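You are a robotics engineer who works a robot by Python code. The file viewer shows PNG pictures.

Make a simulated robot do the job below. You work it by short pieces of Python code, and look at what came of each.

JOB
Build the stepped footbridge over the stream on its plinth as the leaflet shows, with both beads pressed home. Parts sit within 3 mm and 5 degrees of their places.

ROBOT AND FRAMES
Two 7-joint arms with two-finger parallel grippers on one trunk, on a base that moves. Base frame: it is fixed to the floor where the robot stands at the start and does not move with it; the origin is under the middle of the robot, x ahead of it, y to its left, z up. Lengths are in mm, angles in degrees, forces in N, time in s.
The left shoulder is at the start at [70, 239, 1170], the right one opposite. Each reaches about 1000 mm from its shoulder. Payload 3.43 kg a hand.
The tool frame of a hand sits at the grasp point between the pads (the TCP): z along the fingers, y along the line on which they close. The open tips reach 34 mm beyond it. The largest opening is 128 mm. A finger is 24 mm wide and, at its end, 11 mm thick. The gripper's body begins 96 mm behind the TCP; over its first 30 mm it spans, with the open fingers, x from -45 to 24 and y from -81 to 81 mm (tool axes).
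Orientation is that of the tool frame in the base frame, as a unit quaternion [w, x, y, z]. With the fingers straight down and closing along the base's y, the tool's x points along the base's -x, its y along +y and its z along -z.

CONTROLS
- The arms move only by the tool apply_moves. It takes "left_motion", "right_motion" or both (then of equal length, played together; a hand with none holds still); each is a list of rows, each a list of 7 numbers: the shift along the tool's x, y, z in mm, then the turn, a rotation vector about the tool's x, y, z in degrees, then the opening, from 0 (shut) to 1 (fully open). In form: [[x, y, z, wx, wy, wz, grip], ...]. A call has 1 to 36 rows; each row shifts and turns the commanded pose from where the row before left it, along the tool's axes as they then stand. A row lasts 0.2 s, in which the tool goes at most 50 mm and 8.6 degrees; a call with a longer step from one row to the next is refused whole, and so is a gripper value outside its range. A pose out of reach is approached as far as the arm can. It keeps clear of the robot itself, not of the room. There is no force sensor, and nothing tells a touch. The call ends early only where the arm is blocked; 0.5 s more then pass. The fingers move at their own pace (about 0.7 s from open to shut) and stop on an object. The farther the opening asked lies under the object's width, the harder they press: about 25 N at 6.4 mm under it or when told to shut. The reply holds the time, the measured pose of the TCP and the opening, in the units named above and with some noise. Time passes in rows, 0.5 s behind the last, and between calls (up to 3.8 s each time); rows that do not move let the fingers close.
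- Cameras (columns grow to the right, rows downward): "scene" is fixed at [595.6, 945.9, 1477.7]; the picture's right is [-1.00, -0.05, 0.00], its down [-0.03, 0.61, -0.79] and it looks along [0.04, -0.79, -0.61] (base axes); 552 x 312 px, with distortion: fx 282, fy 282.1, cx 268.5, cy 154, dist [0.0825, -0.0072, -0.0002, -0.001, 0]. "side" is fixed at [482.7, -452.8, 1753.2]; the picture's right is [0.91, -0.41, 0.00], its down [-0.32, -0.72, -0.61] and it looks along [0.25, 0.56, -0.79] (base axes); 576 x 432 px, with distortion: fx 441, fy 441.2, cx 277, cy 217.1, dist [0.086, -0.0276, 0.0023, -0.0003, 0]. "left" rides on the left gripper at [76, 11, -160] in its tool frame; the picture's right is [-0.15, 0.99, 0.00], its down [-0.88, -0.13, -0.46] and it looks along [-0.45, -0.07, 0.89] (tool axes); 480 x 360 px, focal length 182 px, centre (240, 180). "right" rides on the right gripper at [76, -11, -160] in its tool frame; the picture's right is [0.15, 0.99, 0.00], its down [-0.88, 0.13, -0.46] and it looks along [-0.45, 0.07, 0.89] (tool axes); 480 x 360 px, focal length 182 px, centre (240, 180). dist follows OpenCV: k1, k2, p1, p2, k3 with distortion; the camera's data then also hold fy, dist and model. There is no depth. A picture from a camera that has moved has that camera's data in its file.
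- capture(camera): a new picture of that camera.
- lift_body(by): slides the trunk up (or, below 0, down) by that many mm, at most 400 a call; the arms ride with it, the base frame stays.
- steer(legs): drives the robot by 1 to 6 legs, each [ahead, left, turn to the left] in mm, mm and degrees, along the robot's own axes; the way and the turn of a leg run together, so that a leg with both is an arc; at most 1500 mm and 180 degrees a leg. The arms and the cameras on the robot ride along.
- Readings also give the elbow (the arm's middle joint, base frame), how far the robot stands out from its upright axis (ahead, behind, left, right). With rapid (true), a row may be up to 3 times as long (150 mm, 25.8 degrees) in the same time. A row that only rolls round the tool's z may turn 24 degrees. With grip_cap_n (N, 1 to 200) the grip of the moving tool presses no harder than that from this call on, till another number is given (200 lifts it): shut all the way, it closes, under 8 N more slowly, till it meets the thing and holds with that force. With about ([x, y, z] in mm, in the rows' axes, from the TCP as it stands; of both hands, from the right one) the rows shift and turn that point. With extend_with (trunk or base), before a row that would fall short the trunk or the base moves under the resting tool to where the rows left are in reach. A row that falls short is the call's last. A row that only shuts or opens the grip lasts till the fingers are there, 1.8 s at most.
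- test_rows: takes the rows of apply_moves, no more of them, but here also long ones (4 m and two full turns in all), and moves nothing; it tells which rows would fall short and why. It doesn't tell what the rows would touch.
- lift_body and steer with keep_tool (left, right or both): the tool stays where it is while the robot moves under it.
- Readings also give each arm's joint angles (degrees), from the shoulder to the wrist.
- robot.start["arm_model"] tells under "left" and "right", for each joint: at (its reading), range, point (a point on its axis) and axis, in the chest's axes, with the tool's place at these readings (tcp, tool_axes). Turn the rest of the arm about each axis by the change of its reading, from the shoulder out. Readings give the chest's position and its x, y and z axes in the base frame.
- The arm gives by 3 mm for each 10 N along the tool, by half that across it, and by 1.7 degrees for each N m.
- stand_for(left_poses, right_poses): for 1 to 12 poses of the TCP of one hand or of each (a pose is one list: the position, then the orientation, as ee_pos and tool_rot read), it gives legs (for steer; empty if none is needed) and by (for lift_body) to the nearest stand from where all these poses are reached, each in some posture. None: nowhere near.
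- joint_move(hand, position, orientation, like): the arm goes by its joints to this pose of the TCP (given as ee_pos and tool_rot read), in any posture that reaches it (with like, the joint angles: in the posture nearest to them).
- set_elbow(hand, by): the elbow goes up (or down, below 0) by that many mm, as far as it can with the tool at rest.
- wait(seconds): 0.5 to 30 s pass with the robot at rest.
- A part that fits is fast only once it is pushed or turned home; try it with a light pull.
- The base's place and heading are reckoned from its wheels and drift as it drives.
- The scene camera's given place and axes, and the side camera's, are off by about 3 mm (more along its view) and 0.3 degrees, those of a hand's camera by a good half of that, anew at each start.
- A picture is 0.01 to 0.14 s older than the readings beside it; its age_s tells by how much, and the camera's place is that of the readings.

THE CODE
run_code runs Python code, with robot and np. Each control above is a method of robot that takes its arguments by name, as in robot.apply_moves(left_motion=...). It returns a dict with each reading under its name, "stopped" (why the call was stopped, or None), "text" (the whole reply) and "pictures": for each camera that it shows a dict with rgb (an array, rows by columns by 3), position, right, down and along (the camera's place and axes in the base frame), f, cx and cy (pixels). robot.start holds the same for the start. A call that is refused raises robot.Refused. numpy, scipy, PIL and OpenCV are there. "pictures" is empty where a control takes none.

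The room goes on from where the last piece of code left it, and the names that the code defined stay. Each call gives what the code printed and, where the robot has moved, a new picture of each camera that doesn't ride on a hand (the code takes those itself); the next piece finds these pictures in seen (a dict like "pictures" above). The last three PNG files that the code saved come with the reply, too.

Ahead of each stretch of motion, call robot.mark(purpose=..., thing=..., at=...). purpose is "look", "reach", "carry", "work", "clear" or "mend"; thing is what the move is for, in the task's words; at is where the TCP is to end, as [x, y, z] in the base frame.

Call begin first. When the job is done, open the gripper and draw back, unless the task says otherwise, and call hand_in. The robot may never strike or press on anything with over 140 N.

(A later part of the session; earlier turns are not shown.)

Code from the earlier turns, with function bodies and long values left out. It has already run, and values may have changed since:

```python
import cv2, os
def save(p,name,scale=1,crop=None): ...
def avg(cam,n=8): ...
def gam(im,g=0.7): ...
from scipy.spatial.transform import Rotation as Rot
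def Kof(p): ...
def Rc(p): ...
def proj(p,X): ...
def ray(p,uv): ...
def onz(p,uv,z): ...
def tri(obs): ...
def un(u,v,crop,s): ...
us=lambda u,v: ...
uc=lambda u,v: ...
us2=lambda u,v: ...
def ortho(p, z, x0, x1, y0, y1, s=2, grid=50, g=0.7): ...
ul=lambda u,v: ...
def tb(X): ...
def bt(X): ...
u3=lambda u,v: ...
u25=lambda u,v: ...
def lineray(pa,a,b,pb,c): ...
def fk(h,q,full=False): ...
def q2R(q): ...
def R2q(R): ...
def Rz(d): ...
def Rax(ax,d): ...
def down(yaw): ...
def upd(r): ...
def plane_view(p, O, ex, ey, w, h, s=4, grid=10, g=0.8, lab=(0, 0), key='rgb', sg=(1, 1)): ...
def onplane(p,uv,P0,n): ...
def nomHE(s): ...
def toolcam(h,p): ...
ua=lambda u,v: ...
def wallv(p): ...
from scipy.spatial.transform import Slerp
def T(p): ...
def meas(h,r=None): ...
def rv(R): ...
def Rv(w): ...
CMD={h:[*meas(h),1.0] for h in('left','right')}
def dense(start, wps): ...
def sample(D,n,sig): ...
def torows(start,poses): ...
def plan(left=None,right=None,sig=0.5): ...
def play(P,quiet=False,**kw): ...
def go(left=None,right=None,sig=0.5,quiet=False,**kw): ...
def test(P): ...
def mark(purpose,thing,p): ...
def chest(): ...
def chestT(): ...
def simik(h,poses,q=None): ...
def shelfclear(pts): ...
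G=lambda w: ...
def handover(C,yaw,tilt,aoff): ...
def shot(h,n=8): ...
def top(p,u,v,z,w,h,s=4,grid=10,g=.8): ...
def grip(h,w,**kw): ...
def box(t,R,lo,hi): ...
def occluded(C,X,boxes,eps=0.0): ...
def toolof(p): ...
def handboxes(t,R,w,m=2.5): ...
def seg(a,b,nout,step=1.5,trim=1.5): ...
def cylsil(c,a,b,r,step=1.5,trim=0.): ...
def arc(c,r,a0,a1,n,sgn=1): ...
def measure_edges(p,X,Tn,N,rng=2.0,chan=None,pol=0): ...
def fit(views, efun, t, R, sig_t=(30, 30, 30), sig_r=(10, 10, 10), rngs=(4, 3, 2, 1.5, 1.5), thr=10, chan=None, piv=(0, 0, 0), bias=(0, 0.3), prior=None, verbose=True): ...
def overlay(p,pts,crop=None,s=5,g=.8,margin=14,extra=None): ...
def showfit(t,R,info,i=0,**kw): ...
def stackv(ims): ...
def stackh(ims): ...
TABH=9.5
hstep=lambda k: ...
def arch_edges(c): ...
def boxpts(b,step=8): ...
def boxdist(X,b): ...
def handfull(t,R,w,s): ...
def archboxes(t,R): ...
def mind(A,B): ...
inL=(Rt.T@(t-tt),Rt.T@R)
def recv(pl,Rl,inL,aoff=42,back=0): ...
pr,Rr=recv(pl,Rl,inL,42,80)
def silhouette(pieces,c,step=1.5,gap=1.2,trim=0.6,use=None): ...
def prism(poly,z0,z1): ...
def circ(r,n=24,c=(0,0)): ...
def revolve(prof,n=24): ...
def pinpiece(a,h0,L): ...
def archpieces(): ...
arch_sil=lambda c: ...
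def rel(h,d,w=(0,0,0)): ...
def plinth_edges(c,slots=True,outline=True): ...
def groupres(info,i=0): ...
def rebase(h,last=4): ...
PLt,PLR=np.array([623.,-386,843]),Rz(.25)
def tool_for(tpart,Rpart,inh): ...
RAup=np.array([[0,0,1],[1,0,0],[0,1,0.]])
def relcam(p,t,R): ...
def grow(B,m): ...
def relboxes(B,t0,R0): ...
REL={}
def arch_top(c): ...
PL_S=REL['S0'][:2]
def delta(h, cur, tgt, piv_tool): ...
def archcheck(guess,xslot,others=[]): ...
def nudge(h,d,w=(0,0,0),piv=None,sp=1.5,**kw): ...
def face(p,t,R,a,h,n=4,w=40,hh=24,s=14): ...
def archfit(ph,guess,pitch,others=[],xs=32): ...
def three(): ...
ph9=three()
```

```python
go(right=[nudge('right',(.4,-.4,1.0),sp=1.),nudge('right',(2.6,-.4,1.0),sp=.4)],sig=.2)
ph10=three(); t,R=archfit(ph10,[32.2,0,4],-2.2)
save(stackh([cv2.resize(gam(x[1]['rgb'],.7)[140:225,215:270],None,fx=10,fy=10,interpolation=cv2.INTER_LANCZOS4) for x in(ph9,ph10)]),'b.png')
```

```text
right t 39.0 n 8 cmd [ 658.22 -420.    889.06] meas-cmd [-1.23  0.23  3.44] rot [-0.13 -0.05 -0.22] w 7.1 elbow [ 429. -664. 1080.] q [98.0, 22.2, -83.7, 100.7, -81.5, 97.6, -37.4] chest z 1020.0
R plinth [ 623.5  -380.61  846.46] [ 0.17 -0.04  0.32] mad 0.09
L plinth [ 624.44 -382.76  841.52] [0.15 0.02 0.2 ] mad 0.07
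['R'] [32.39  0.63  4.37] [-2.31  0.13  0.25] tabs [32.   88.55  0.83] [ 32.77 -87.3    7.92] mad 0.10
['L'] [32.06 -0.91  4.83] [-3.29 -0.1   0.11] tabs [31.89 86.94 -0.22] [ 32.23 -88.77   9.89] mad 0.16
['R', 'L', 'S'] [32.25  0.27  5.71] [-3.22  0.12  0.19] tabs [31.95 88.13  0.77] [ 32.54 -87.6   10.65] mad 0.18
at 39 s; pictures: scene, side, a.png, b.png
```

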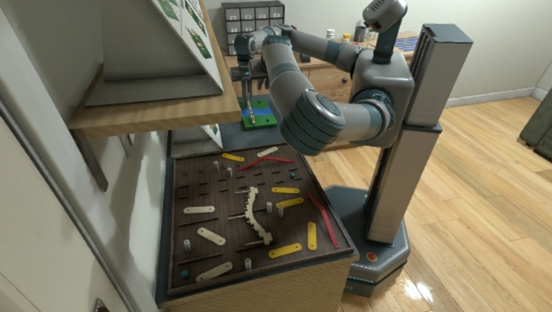

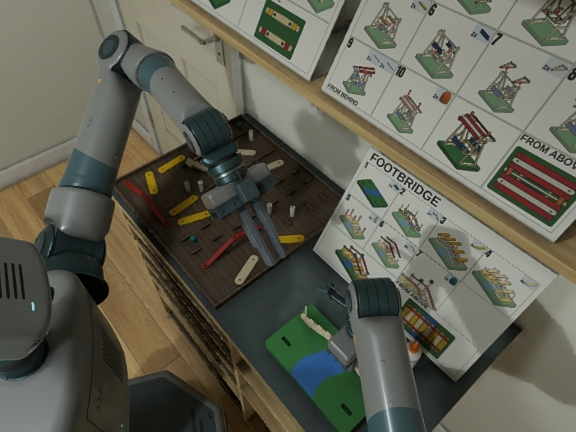

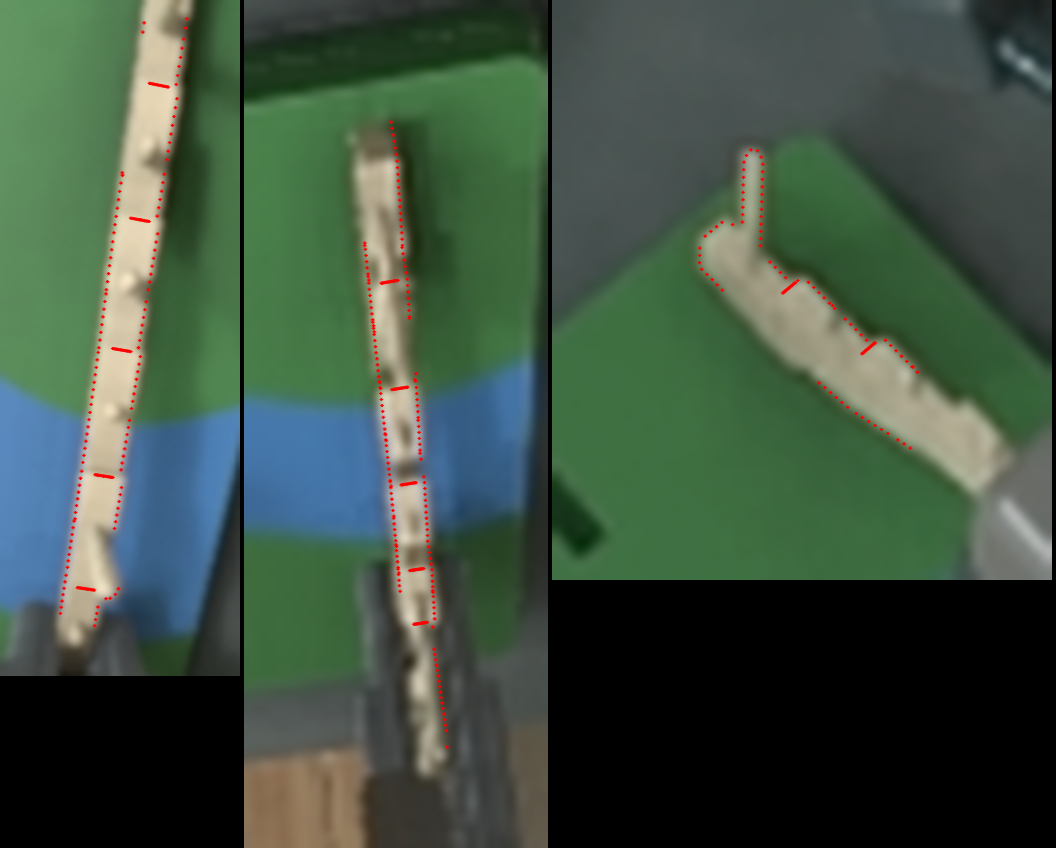

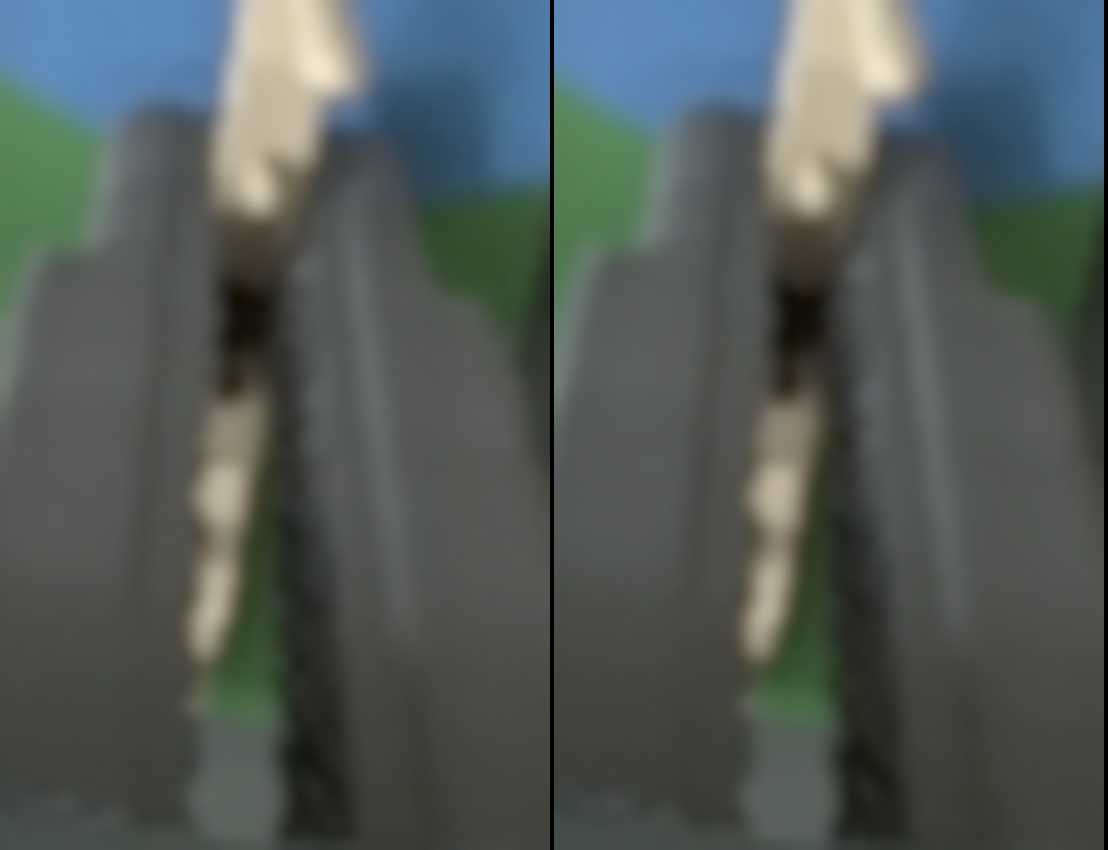

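```python
mark('mend','arch',CMD['right'][0]+[-2,0,2.5])
go(right=[nudge('right',(-2.2,0,2.5),sp=1.5)],sig=.2)
grip('right',40)
ph11=three(); t,R=archfit(ph11,[32.,0,4],-2.2)
VR=relcam(ph11[1],*REL['R8'][:2])
save(stackh([cv2.resize(gam(ph11[1]['rgb'],.7)[140:225,205:280],None,fx=10,fy=10,interpolation=cv2.INTER_LANCZOS4),cv2.resize(gam(ph11[0]['rgb'],.7)[70:160,225:285],None,fx=10,fy=10,interpolation=cv2.INTER_LANCZOS4)]),'b.png')
```

```text
right t 40.0 n 4 cmd [ 656.02 -420.    891.56] meas-cmd [0.97 0.23 0.94] rot [-0.24 -0.28 -0.06] w 7.1 elbow [ 430. -667. 1079.] q [98.0, 22.4, -83.7, 101.1, -81.6, 97.4, -37.2] chest z 1019.9
grip right t 40.7 w 40.5 meas-cmd [0.81 0.38 0.44] None
R plinth [ 624.64 -380.1   845.53] [ 0.12 -0.04  0.3 ] mad 0.06
L plinth [ 624.4  -382.74  841.6 ] [0.15 0.02 0.18] mad 0.08
['R'] [30.17  0.53  4.93] [-2.48 -0.32  0.36] tabs [29.62 88.45  1.12] [ 30.71 -87.38   8.74] mad 0.20
['L'] [29.64 -1.14  3.97] [-2.42 -0.19 -0.4 ] tabs [30.25 86.78  0.26] [ 29.02 -89.06   7.69] mad 0.17
['R', 'L', 'S'] [29.13  0.62  5.01] [-2.34 -0.35 -0.82] tabs [30.4  88.54  1.42] [ 27.86 -87.29   8.59] mad 0.19
at 41 s; pictures: scene, side, a.png, b.png
```

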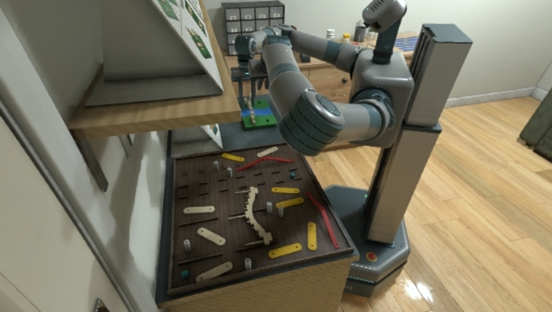

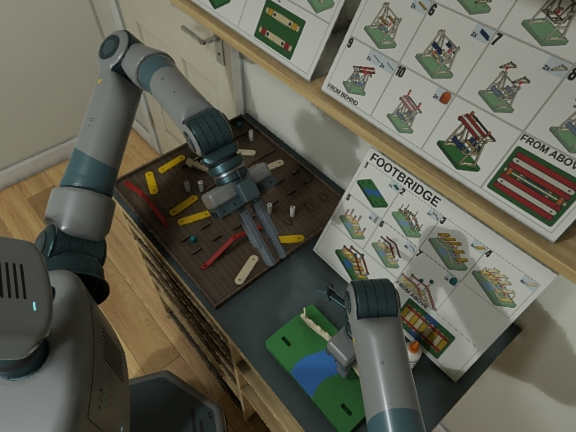

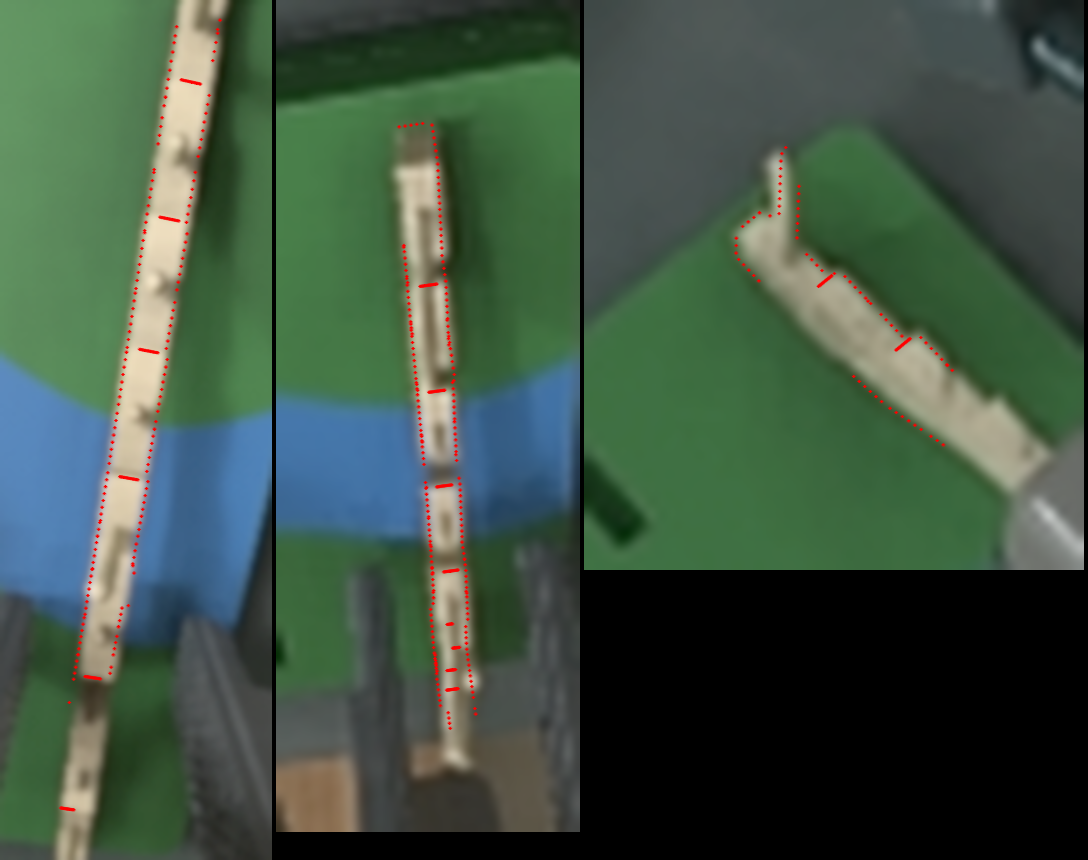

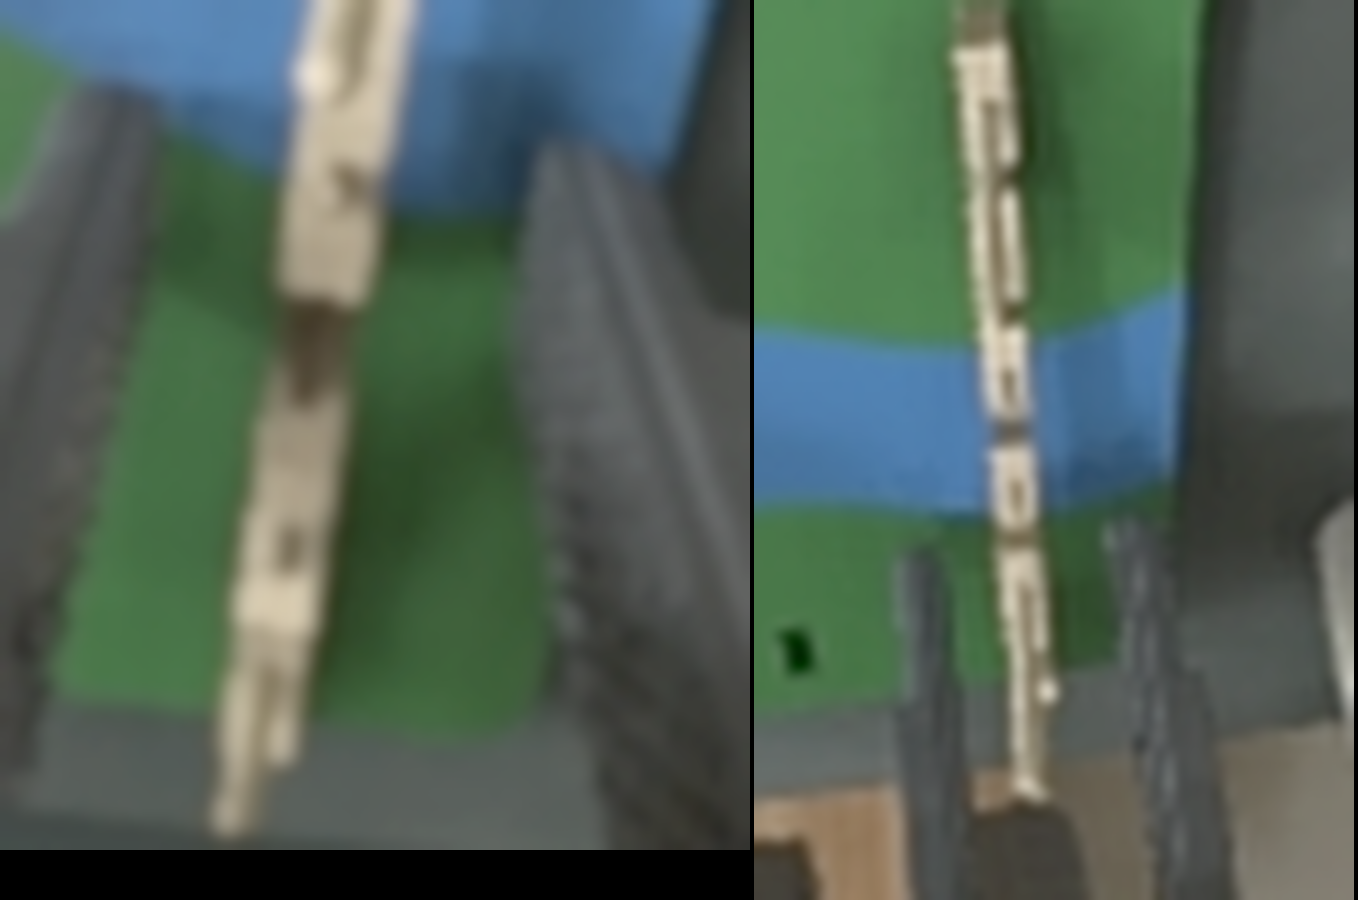

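```python
def archviews(ph,g,others=[]):
    Lx,Rx,Sx=ph
    tr,Rr_=toolof(Rx); HR=handboxes(tr,Rr_,Rx['w'],3); HLb=handboxes(*toolof(Lx),Lx['w']); rel_={}
    ab=archboxes(*g)
    for nm,p,bx,g0 in(('R',Rx,HR,REL['R8']),('L',Lx,HLb+HR,REL['L8'])):
        ob=[(g0[0]+g0[1]@t,g0[1]@R,lo-4,hi+4) for t,R,lo,hi in others+ab]
        t,R,info=fit([(p,bx+ob)],plinth_edges,g0[0],g0[1],sig_t=(2,2,2),sig_r=(.2,.2,.4),bias=(0.1,.2),thr=4,verbose=False); rel_[nm]=(t,R)
    t0,R0=rel_['R']; HRr=relboxes(HR,t0,R0); FR=relboxes(grow(handfull(tr,Rr_,Rx['w'],-1),6),t0,R0); PB=[box((0,0,0),np.eye(3),(-70,-118,-16),(70,118,-.3))]+grow(others,2)
    return {'R':(relcam(Rx,t0,R0),HRr+PB),'L':(relcam(Lx,*rel_['L']),HRr+relboxes(HLb,*rel_['L'])+PB),'S':(relcam(Sx,*PL_S),FR+PB)}
def archfit(ph,guess,w,others=[],sr=(2,.4,2.5),sets=(['R'],['L'],['R','L','S'])):
    g=(np.array(guess,float),Rv(w)@RAup); vs=archviews(ph,g,others)
    for ks in sets:
        t,R,info=fit([vs[k] for k in ks],arch_top,*g,sig_t=(2,3,2),sig_r=sr,rngs=(2.5,2,1.5,1.2,1.2),bias=(.1,.2),thr=5,verbose=False); print(ks,t,rv(R@RAup.T),'tab bottoms',t+R@[88,-TABH,0],t+R@[-88,-TABH,0],'mad %.2f'%info['mad'])
    save(stackh([showfit(t,R,info,i,s=s) for i,s in zip(range(len(ks)),(4,8,10)) if len(info['M'][i][1])]),'a.png'); return t,R,vs
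t,R,vs=archfit(ph11,[32,0,5],[-2.6,-4,0])
```

```text
['R'] [32.05  0.5   4.34] [-2.24 -4.74  0.36] tab bottoms [32.42 88.06 -8.58] [ 33.24 -87.8   -1.66] mad 0.09
['L'] [31.86 -0.09  4.56] [-2.29 -5.28  0.28] tab bottoms [32.46 87.46 -8.41] [ 33.   -88.4   -1.36] mad 0.13
['R', 'L', 'S'] [32.3   0.58  5.1 ] [-2.36 -5.58  0.43] tab bottoms [32.75 88.11 -8.  ] [ 33.71 -87.73  -0.69] mad 0.15
at 41 s; pictures: a.png
```

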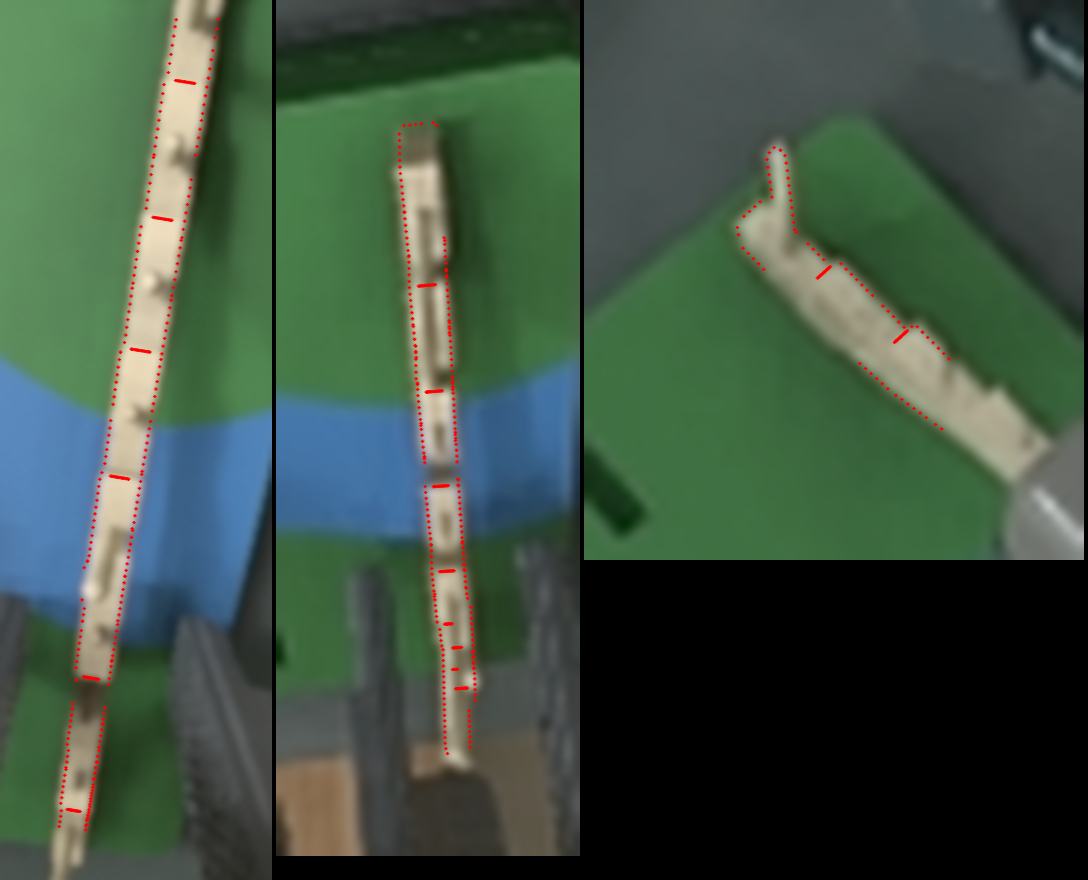

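```python
a=nudge('right',(-.8,0,0),sp=.5); b=nudge('right',(-2.4,0,0),sp=.4)
p0=CMD['right'][0].copy()
go(right=[(a[0],None,G(16),.6),(a[0]+[-.2,0,0],None,G(10.2),.07),b],sig=.2)
ph12=three(); t,R,vs=archfit(ph12,[32,0,2],[-1,-2,0])
```

```text
right t 42.6 n 9 cmd [ 653.62 -420.    891.56] meas-cmd [ 0.88 -0.09 -0.06] rot [-0.04  0.02 -0.06] w 10.1 elbow [ 428. -668. 1081.] q [97.9, 22.5, -83.7, 101.5, -81.5, 97.5, -37.0] chest z 1019.8
['R'] [31.66  0.62  4.08] [-1.93 -3.95  0.19] tab bottoms [32.12 88.26 -8.36] [ 32.51 -87.64  -2.42] mad 0.09
['L'] [31.94 -0.51  4.11] [-2.07 -5.26  0.33] tab bottoms [32.45 87.09 -8.54] [ 33.16 -88.79  -2.15] mad 0.11
['R', 'L', 'S'] [30.01  0.46  5.33] [-2.51 -1.85 -0.41] tab bottoms [31.02 87.96 -8.01] [ 29.62 -87.87  -0.31] mad 0.17
at 43 s; pictures: scene, side, a.png
```

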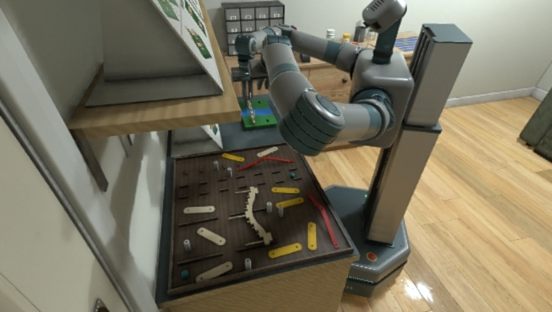

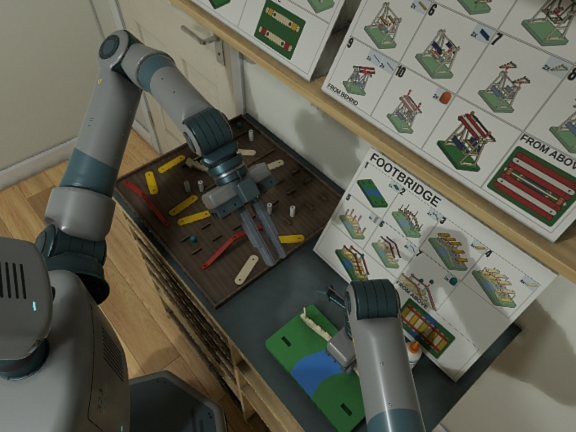

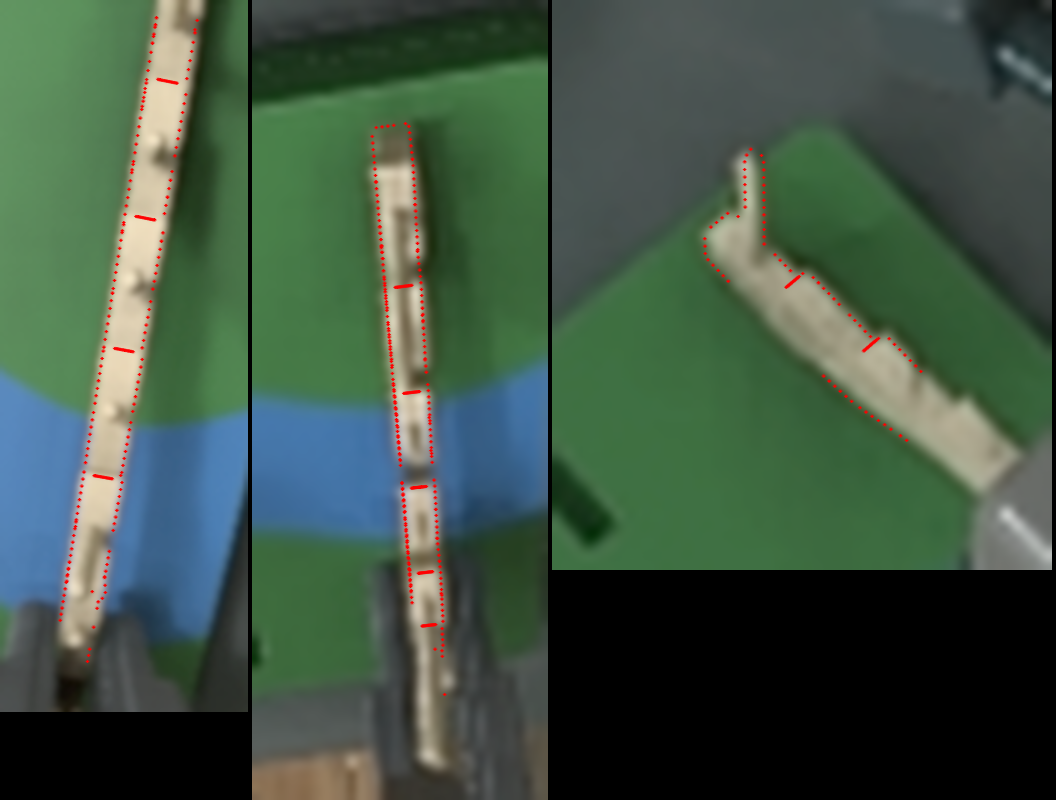

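```python
t,R,vs=archfit(ph12,[31.9,.3,4.1],[-2,-4.6,.25],sets=(['S'],['R','L','S']))
t,R,vs=archfit(ph11,[32.1,.3,4.5],[-2.3,-5,.35],sets=(['S'],['R','L','S']))
save(stackh([cv2.resize(gam(x[0]['rgb'],.8)[70:160,235:270],None,fx=11,fy=11,interpolation=cv2.INTER_LANCZOS4) for x in(ph10,ph11,ph12)]),'a.png')
Cx=T(avg('scene',10)); save(gam(Cx['rgb'],.8),'b.png',14,(230,85,285,135))
```

```text
['S'] [32.48  0.6   4.84] [-2.84 -5.26  0.23] tab bottoms [33.19 88.02 -8.98] [ 33.51 -87.76  -0.24] mad 0.06
['R', 'L', 'S'] [32.97  0.67  5.2 ] [-2.33 -6.19  0.87] tab bottoms [32.85 88.21 -7.87] [ 35.14 -87.63  -0.6 ] mad 0.14
['S'] [32.53  0.52  5.05] [-2.85 -5.29  0.32] tab bottoms [33.12 87.94 -8.79] [ 33.7  -87.84  -0.01] mad 0.07
['R', 'L', 'S'] [32.31  0.58  5.1 ] [-2.37 -5.6   0.44] tab bottoms [32.75 88.12 -8.  ] [ 33.73 -87.73  -0.68] mad 0.16
at 43 s; pictures: a.png, b.png
```

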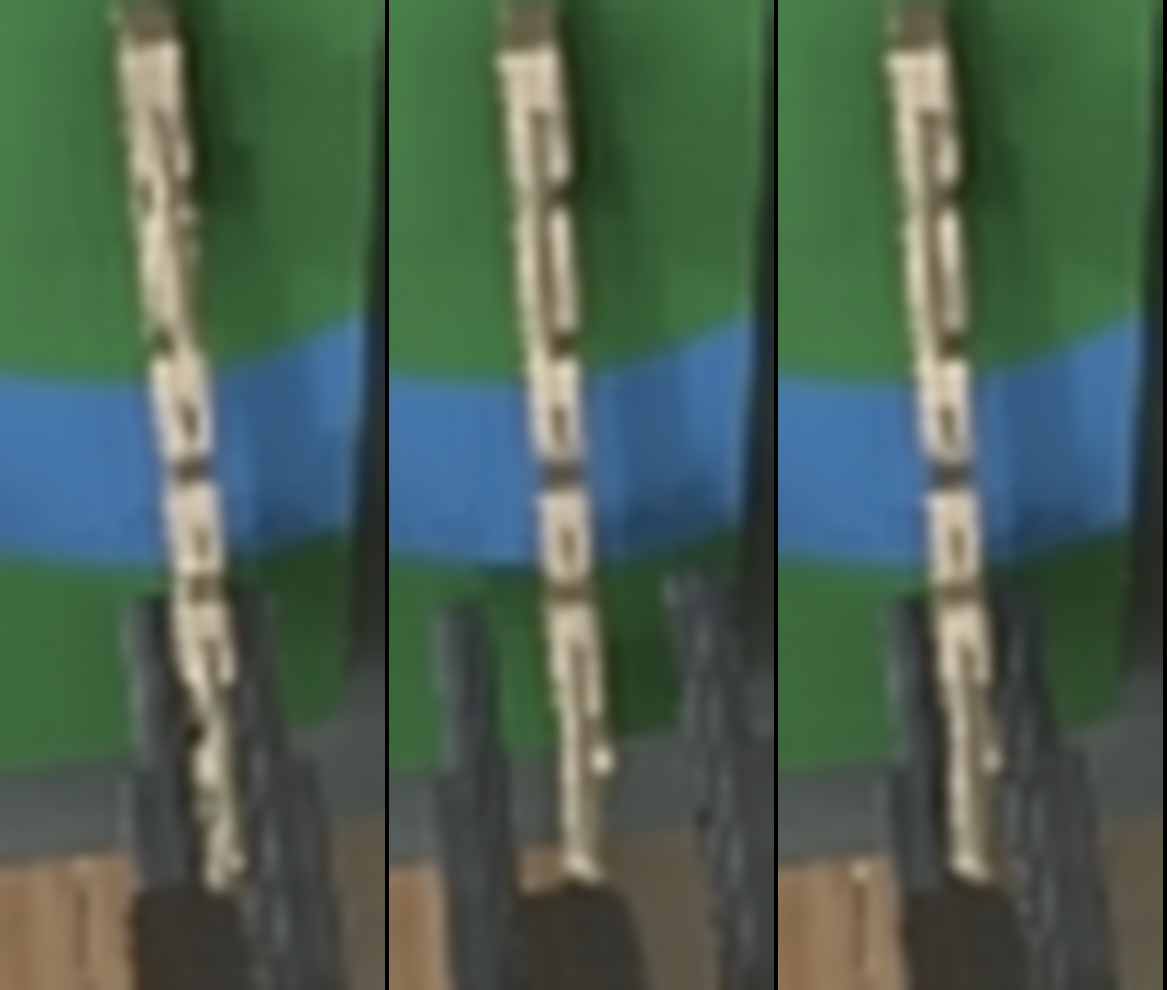

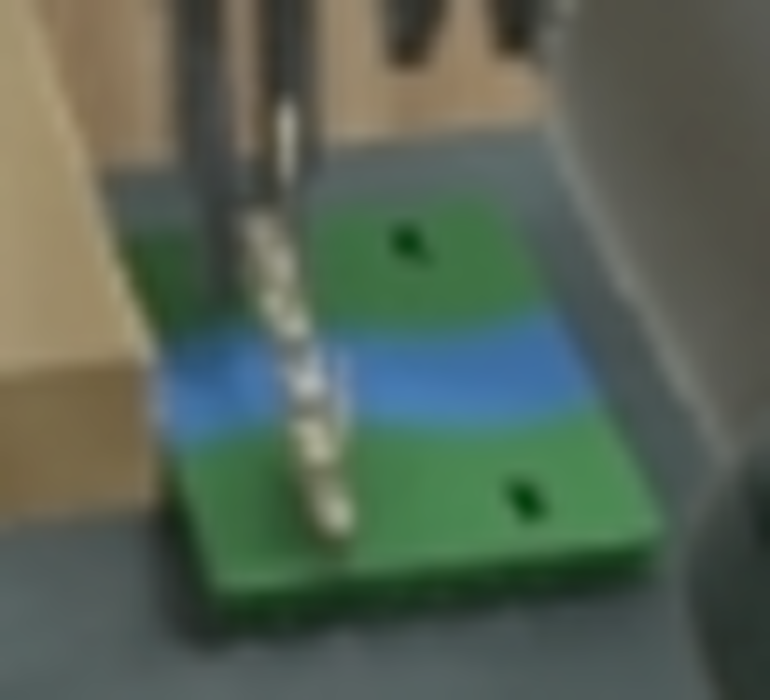

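```python
go(right=[nudge('right',(-2.0,0,0),sp=.4)],sig=.2)
ph13=three(); t,R,vs=archfit(ph13,[31.8,.3,3.5],[-1.8,-4.6,.1],sets=(['R'],['L'],['S']))
save(stackh([cv2.resize(gam(x[0]['rgb'],.8)[70:160,235:270],None,fx=10,fy=10,interpolation=cv2.INTER_LANCZOS4) for x in(ph12,ph13)]+[cv2.resize(gam(x[2]['rgb'],.8)[295:355,295:340],None,fx=10,fy=10,interpolation=cv2.INTER_LANCZOS4) for x in(ph12,ph13)]),'a.png')
```

```text
right t 44.0 n 6 cmd [ 651.62 -420.    891.56] meas-cmd [ 2.46  0.25 -0.26] rot [-0.06 -0.14  0.1 ] w 10.7 elbow [ 427. -671. 1080.] q [97.9, 22.7, -83.6, 102.0, -81.5, 97.4, -36.7] chest z 1019.8
['R'] [31.67 -0.07  1.58] [-0.56 -5.72  0.09] tab bottoms [32.52 87.84 -8.75] [ 32.72 -88.16  -7.  ] mad 0.10
['L'] [31.73 -0.29 -0.09] [ 0.25 -6.45  0.13] tab bottoms [32.58 87.76 -9.15] [ 33.01 -88.24  -9.91] mad 0.13
['S'] [31.42 -0.55  2.88] [-0.43 -6.14  0.13] tab bottoms [32.27 87.37 -7.24] [ 32.61 -88.62  -5.89] mad 0.07
at 44 s; pictures: scene, side, a.png
```

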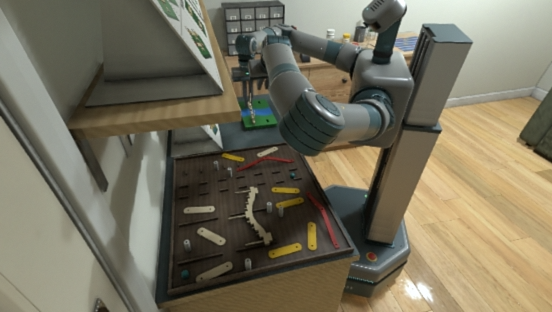

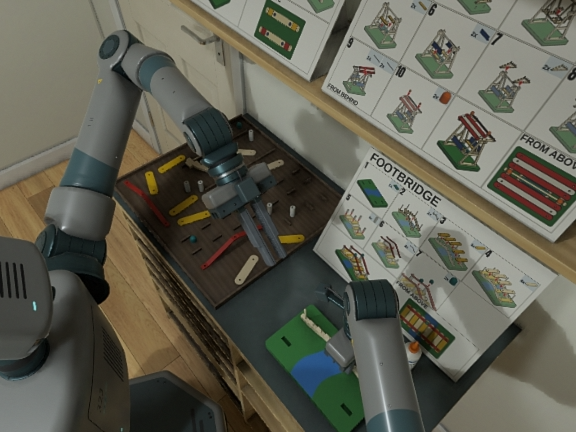

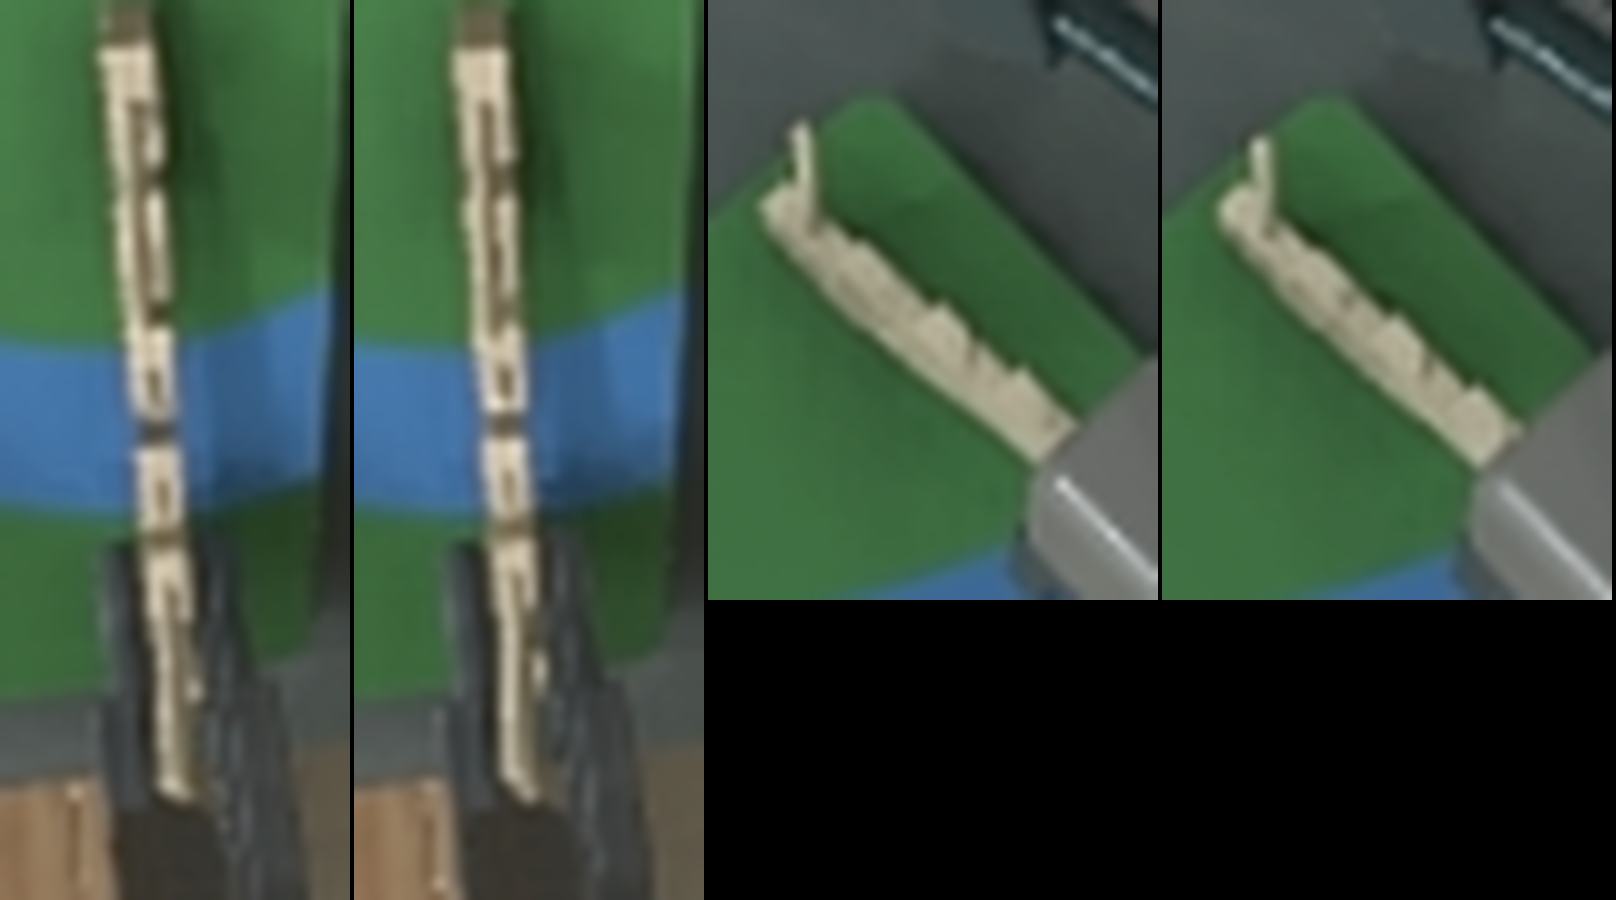

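```python
mark('work','arch',CMD['right'][0]+[3.7,-.8,-4])
go(right=[nudge('right',(3.7,-.9,0),sp=1.2)],sig=.2)
grip('right',0)
go(right=[nudge('right',(0,0,-4),sp=1.5)],sig=.2)
ph14=three(); t,R,vs=archfit(ph14,[32,0,0.3],[0,0,0],sets=(['R'],['L'],['S'],['R','L','S']),sr=(1,.4,1))
```

```text
right t 45.4 n 5 cmd [ 655.32 -420.9   891.56] meas-cmd [0.93 0.72 0.14] rot [-0.22 -0.12 -0.06] w 10.1 elbow [ 429. -669. 1080.] q [97.9, 22.5, -83.7, 101.2, -81.5, 97.6, -37.2] chest z 1019.8
grip right t 45.9 w 7.4 meas-cmd [1.17 0.13 0.44] None
right t 46.8 n 4 cmd [ 655.32 -420.9   887.56] meas-cmd [1.26 0.42 4.04] rot [ 0.13 -0.   -0.06] w 7.4 elbow [ 427. -668. 1078.] q [97.7, 22.6, -83.6, 101.1, -81.5, 97.4, -37.3] chest z 1020.0
['R'] [31.4  -0.14 -0.15] [-0.04  0.3  -0.15] tab bottoms [31.58 87.85 -9.71] [ 31.13 -88.15  -9.59] mad 0.10
['L'] [31.51 -0.08 -0.33] [ 0.65 -0.79 -0.04] tab bottoms [31.7  88.02 -8.83] [ 31.58 -87.96 -10.83] mad 0.14
['S'] [31.88 -0.31  0.6 ] [-0.29 -0.5   0.11] tab bottoms [31.8  87.64 -9.35] [ 32.12 -88.36  -8.45] mad 0.07
['R', 'L', 'S'] [31.12 -0.12  0.32] [-0.22  0.53 -0.25] tab bottoms [31.42 87.84 -9.51] [ 30.65 -88.16  -8.84] mad 0.18
at 47 s; pictures: scene, side, a.png
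```

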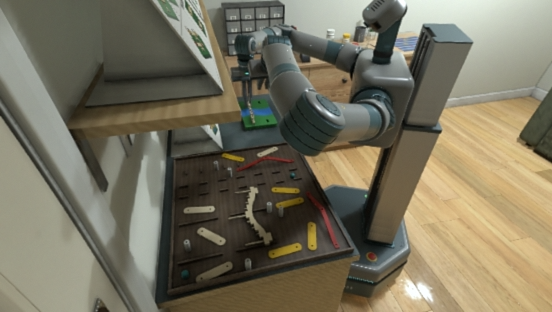

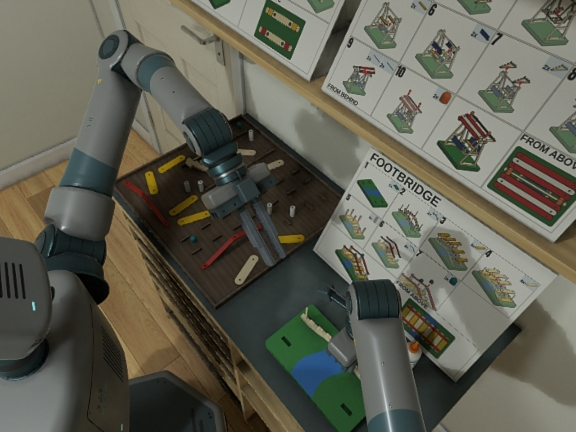

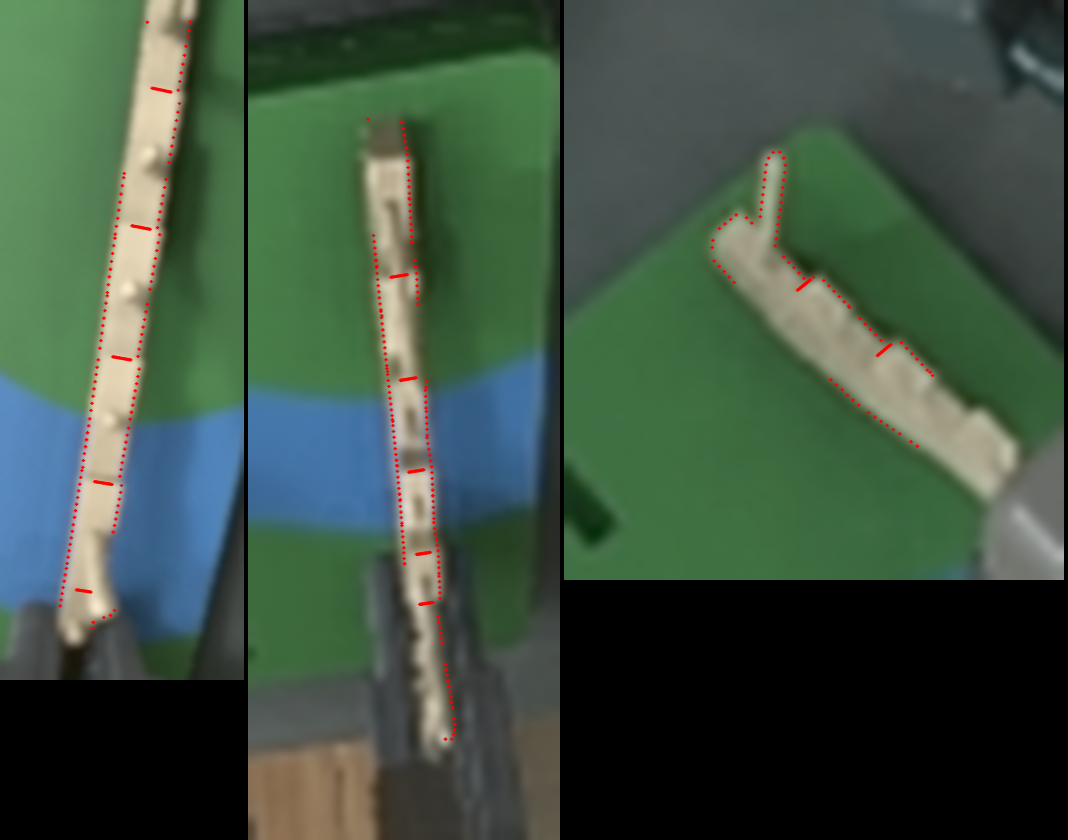

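```python
cmdA1=[CMD['right'][0].copy(),CMD['right'][1].copy()]
mark('clear','arch',CMD['right'][0]+[0,0,100])
a=nudge('right',(0,0,3.5))
go(right=[(a[0],None,G(30),3)],sig=.2)
ph15=three(); t,R,vs=archfit(ph15,[32,0,0.],[0,0,0],sets=(['R'],['L'],['S']),sr=(1,.4,.5))
FAR=archboxes(np.array([32.,0,0]),RAup)
FARw=[(np.array([623.,-383,843])+PLR@t,PLR@R,lo,hi) for t,R,lo,hi in FAR]
preR=(np.array([668.,-288,1049]),Rv([-.1,.27,-.3])@Rr)
P=plan(left=[((690,-20,1000),Slerp([0,1],Rot.from_matrix([CMD['left'][1],down(0)]))(.5).as_matrix(),None),((785,190,925),down(0),G(20)),((793,201,885),None,None,18)],
       right=[(CMD['right'][0]+[0,0,95],None,None,30),(preR[0],preR[1],G(26))])
print([round(mind(handfull(a,Ra,16,1),handfull(b,Rb,28,-1))) for (a,Ra,_),(b,Rb,_) in zip(P['left'],P['right'])])
print([round(mind(handboxes(b,Rb,30,0),FARw)) for (b,Rb,_) in P['right']])
print([round(shelfclear(x[1])) for x in simik('left',P['left'])]); print(test(P))
```

```text
right t 47.8 n 3 cmd [ 655.32 -420.9   891.06] meas-cmd [ 1.74 -1.5  -0.46] rot [0.06 0.09 0.04] w 30.4 elbow [ 426. -667. 1081.] q [97.7, 22.5, -83.6, 101.1, -81.5, 97.5, -37.4] chest z 1019.8
['R'] [31.86 -0.11 -0.95] [0.38 0.02 0.08] tab bottoms [31.73 87.95 -9.88] [ 31.98 -88.04 -11.03] mad 0.10
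['L'] [31.66 -1.23 -0.36] [ 0.03 -1.03 -0.04] tab bottoms [31.9  86.78 -9.81] [ 31.77 -89.22  -9.91] mad 0.16
['S'] [32.   -0.26  0.47] [-0.09 -0.28  0.15] tab bottoms [31.82 87.72 -9.17] [ 32.28 -88.28  -8.88] mad 0.07
[86, 107, 143, 183, 199, 208, 222, 244, 276, 299, 318, 336, 352, 366, 381, 385, 379, 376, 375]
[11, 11, 27, 27, 28, 27, 28, 30, 31, 34, 40, 49, 59, 71, 84, 95, 98, 101, 102]
[85, 91, 99, 107, 113, 111, 106, 99, 89, 77, 65, 55, 48, 45, 49, 61, 77, 89, 91]
every row is in reach
at 48 s; pictures: scene, side, a.png
```

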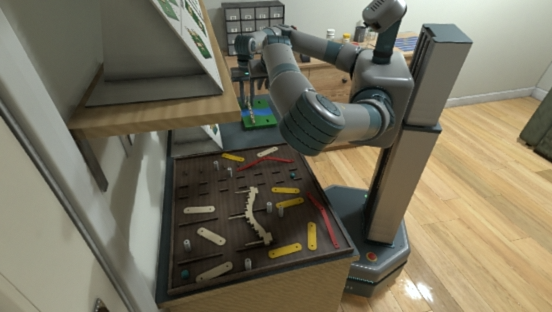

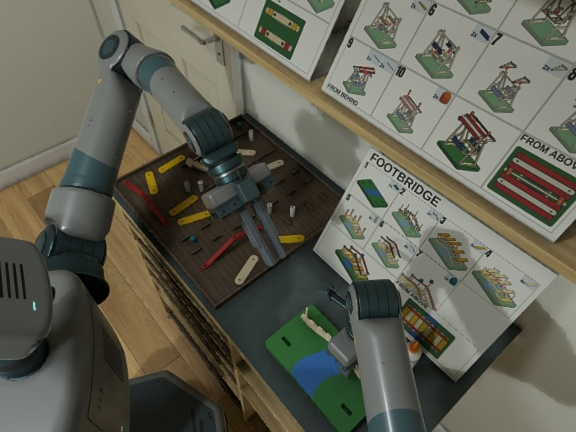

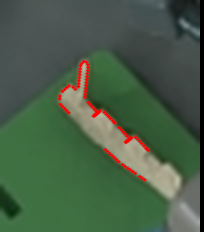

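```python
mark('reach','arch',(793,201,866))
play(P); L16=shot('left',10)
RA1=np.array([[0,1,0],[-1,0,0],[0,0,1.]])
tt,Rt=toolof(L16)
t,R,info=fit([(L16,handboxes(tt,Rt,L16['w']))],arch_edges,[727.5,200.3,839],RA1,chan=(.58,.58,.58),sig_r=(.3,.3,5))
print(t,rv(R@RA1.T),'in tool',Rt.T@(t-tt),rv(inL[1].T@Rt.T@R),'pin in tool',Rt.T@(t+R@[0,65,0]-tt))
save(plane_view(L16,t+R@[0,55,-4],R[:,0],R[:,1],120,110,8,5,.7,lab=(0,55)),'a.png'); save(gam(L16['rgb'],.8),'b.png',2.5,(0,0,480,240))
```

```text
left t 52.1 n 19 cmd [793. 201. 885.] meas-cmd [ 0.35  0.53 -0.1 ] rot [ 0.15  0.21 -0.2 ] w 19.6 elbow [ 558.  429. 1038.] q [-30.1, 91.3, 45.9, 112.0, 97.0, -104.2, 49.6] chest z 1019.9
right t 52.1 n 19 cmd [ 668. -288. 1049.] meas-cmd [-0.51 -0.75  0.9 ] rot [0.05 0.06 0.36] w 26.5 elbow [ 455. -643. 1031.] q [89.1, 17.2, -56.0, 92.3, -61.9, 87.2, -123.3] chest z 1019.9
fit n 288 mad 0.127 bias -0.03 dx [ 2.58  0.71 -0.8   0.09  0.03  0.11] sd [0.13 0.09 0.22 0.26 0.16 0.07]
[728.21 197.72 838.2 ] [ 0.03 -0.09  0.11] in tool [65.16 -2.62 46.97] [ 0.03 -0.24  0.55] pin in tool [ 0.17 -2.02 46.78]
at 52 s; pictures: scene, side, a.png, b.png
```

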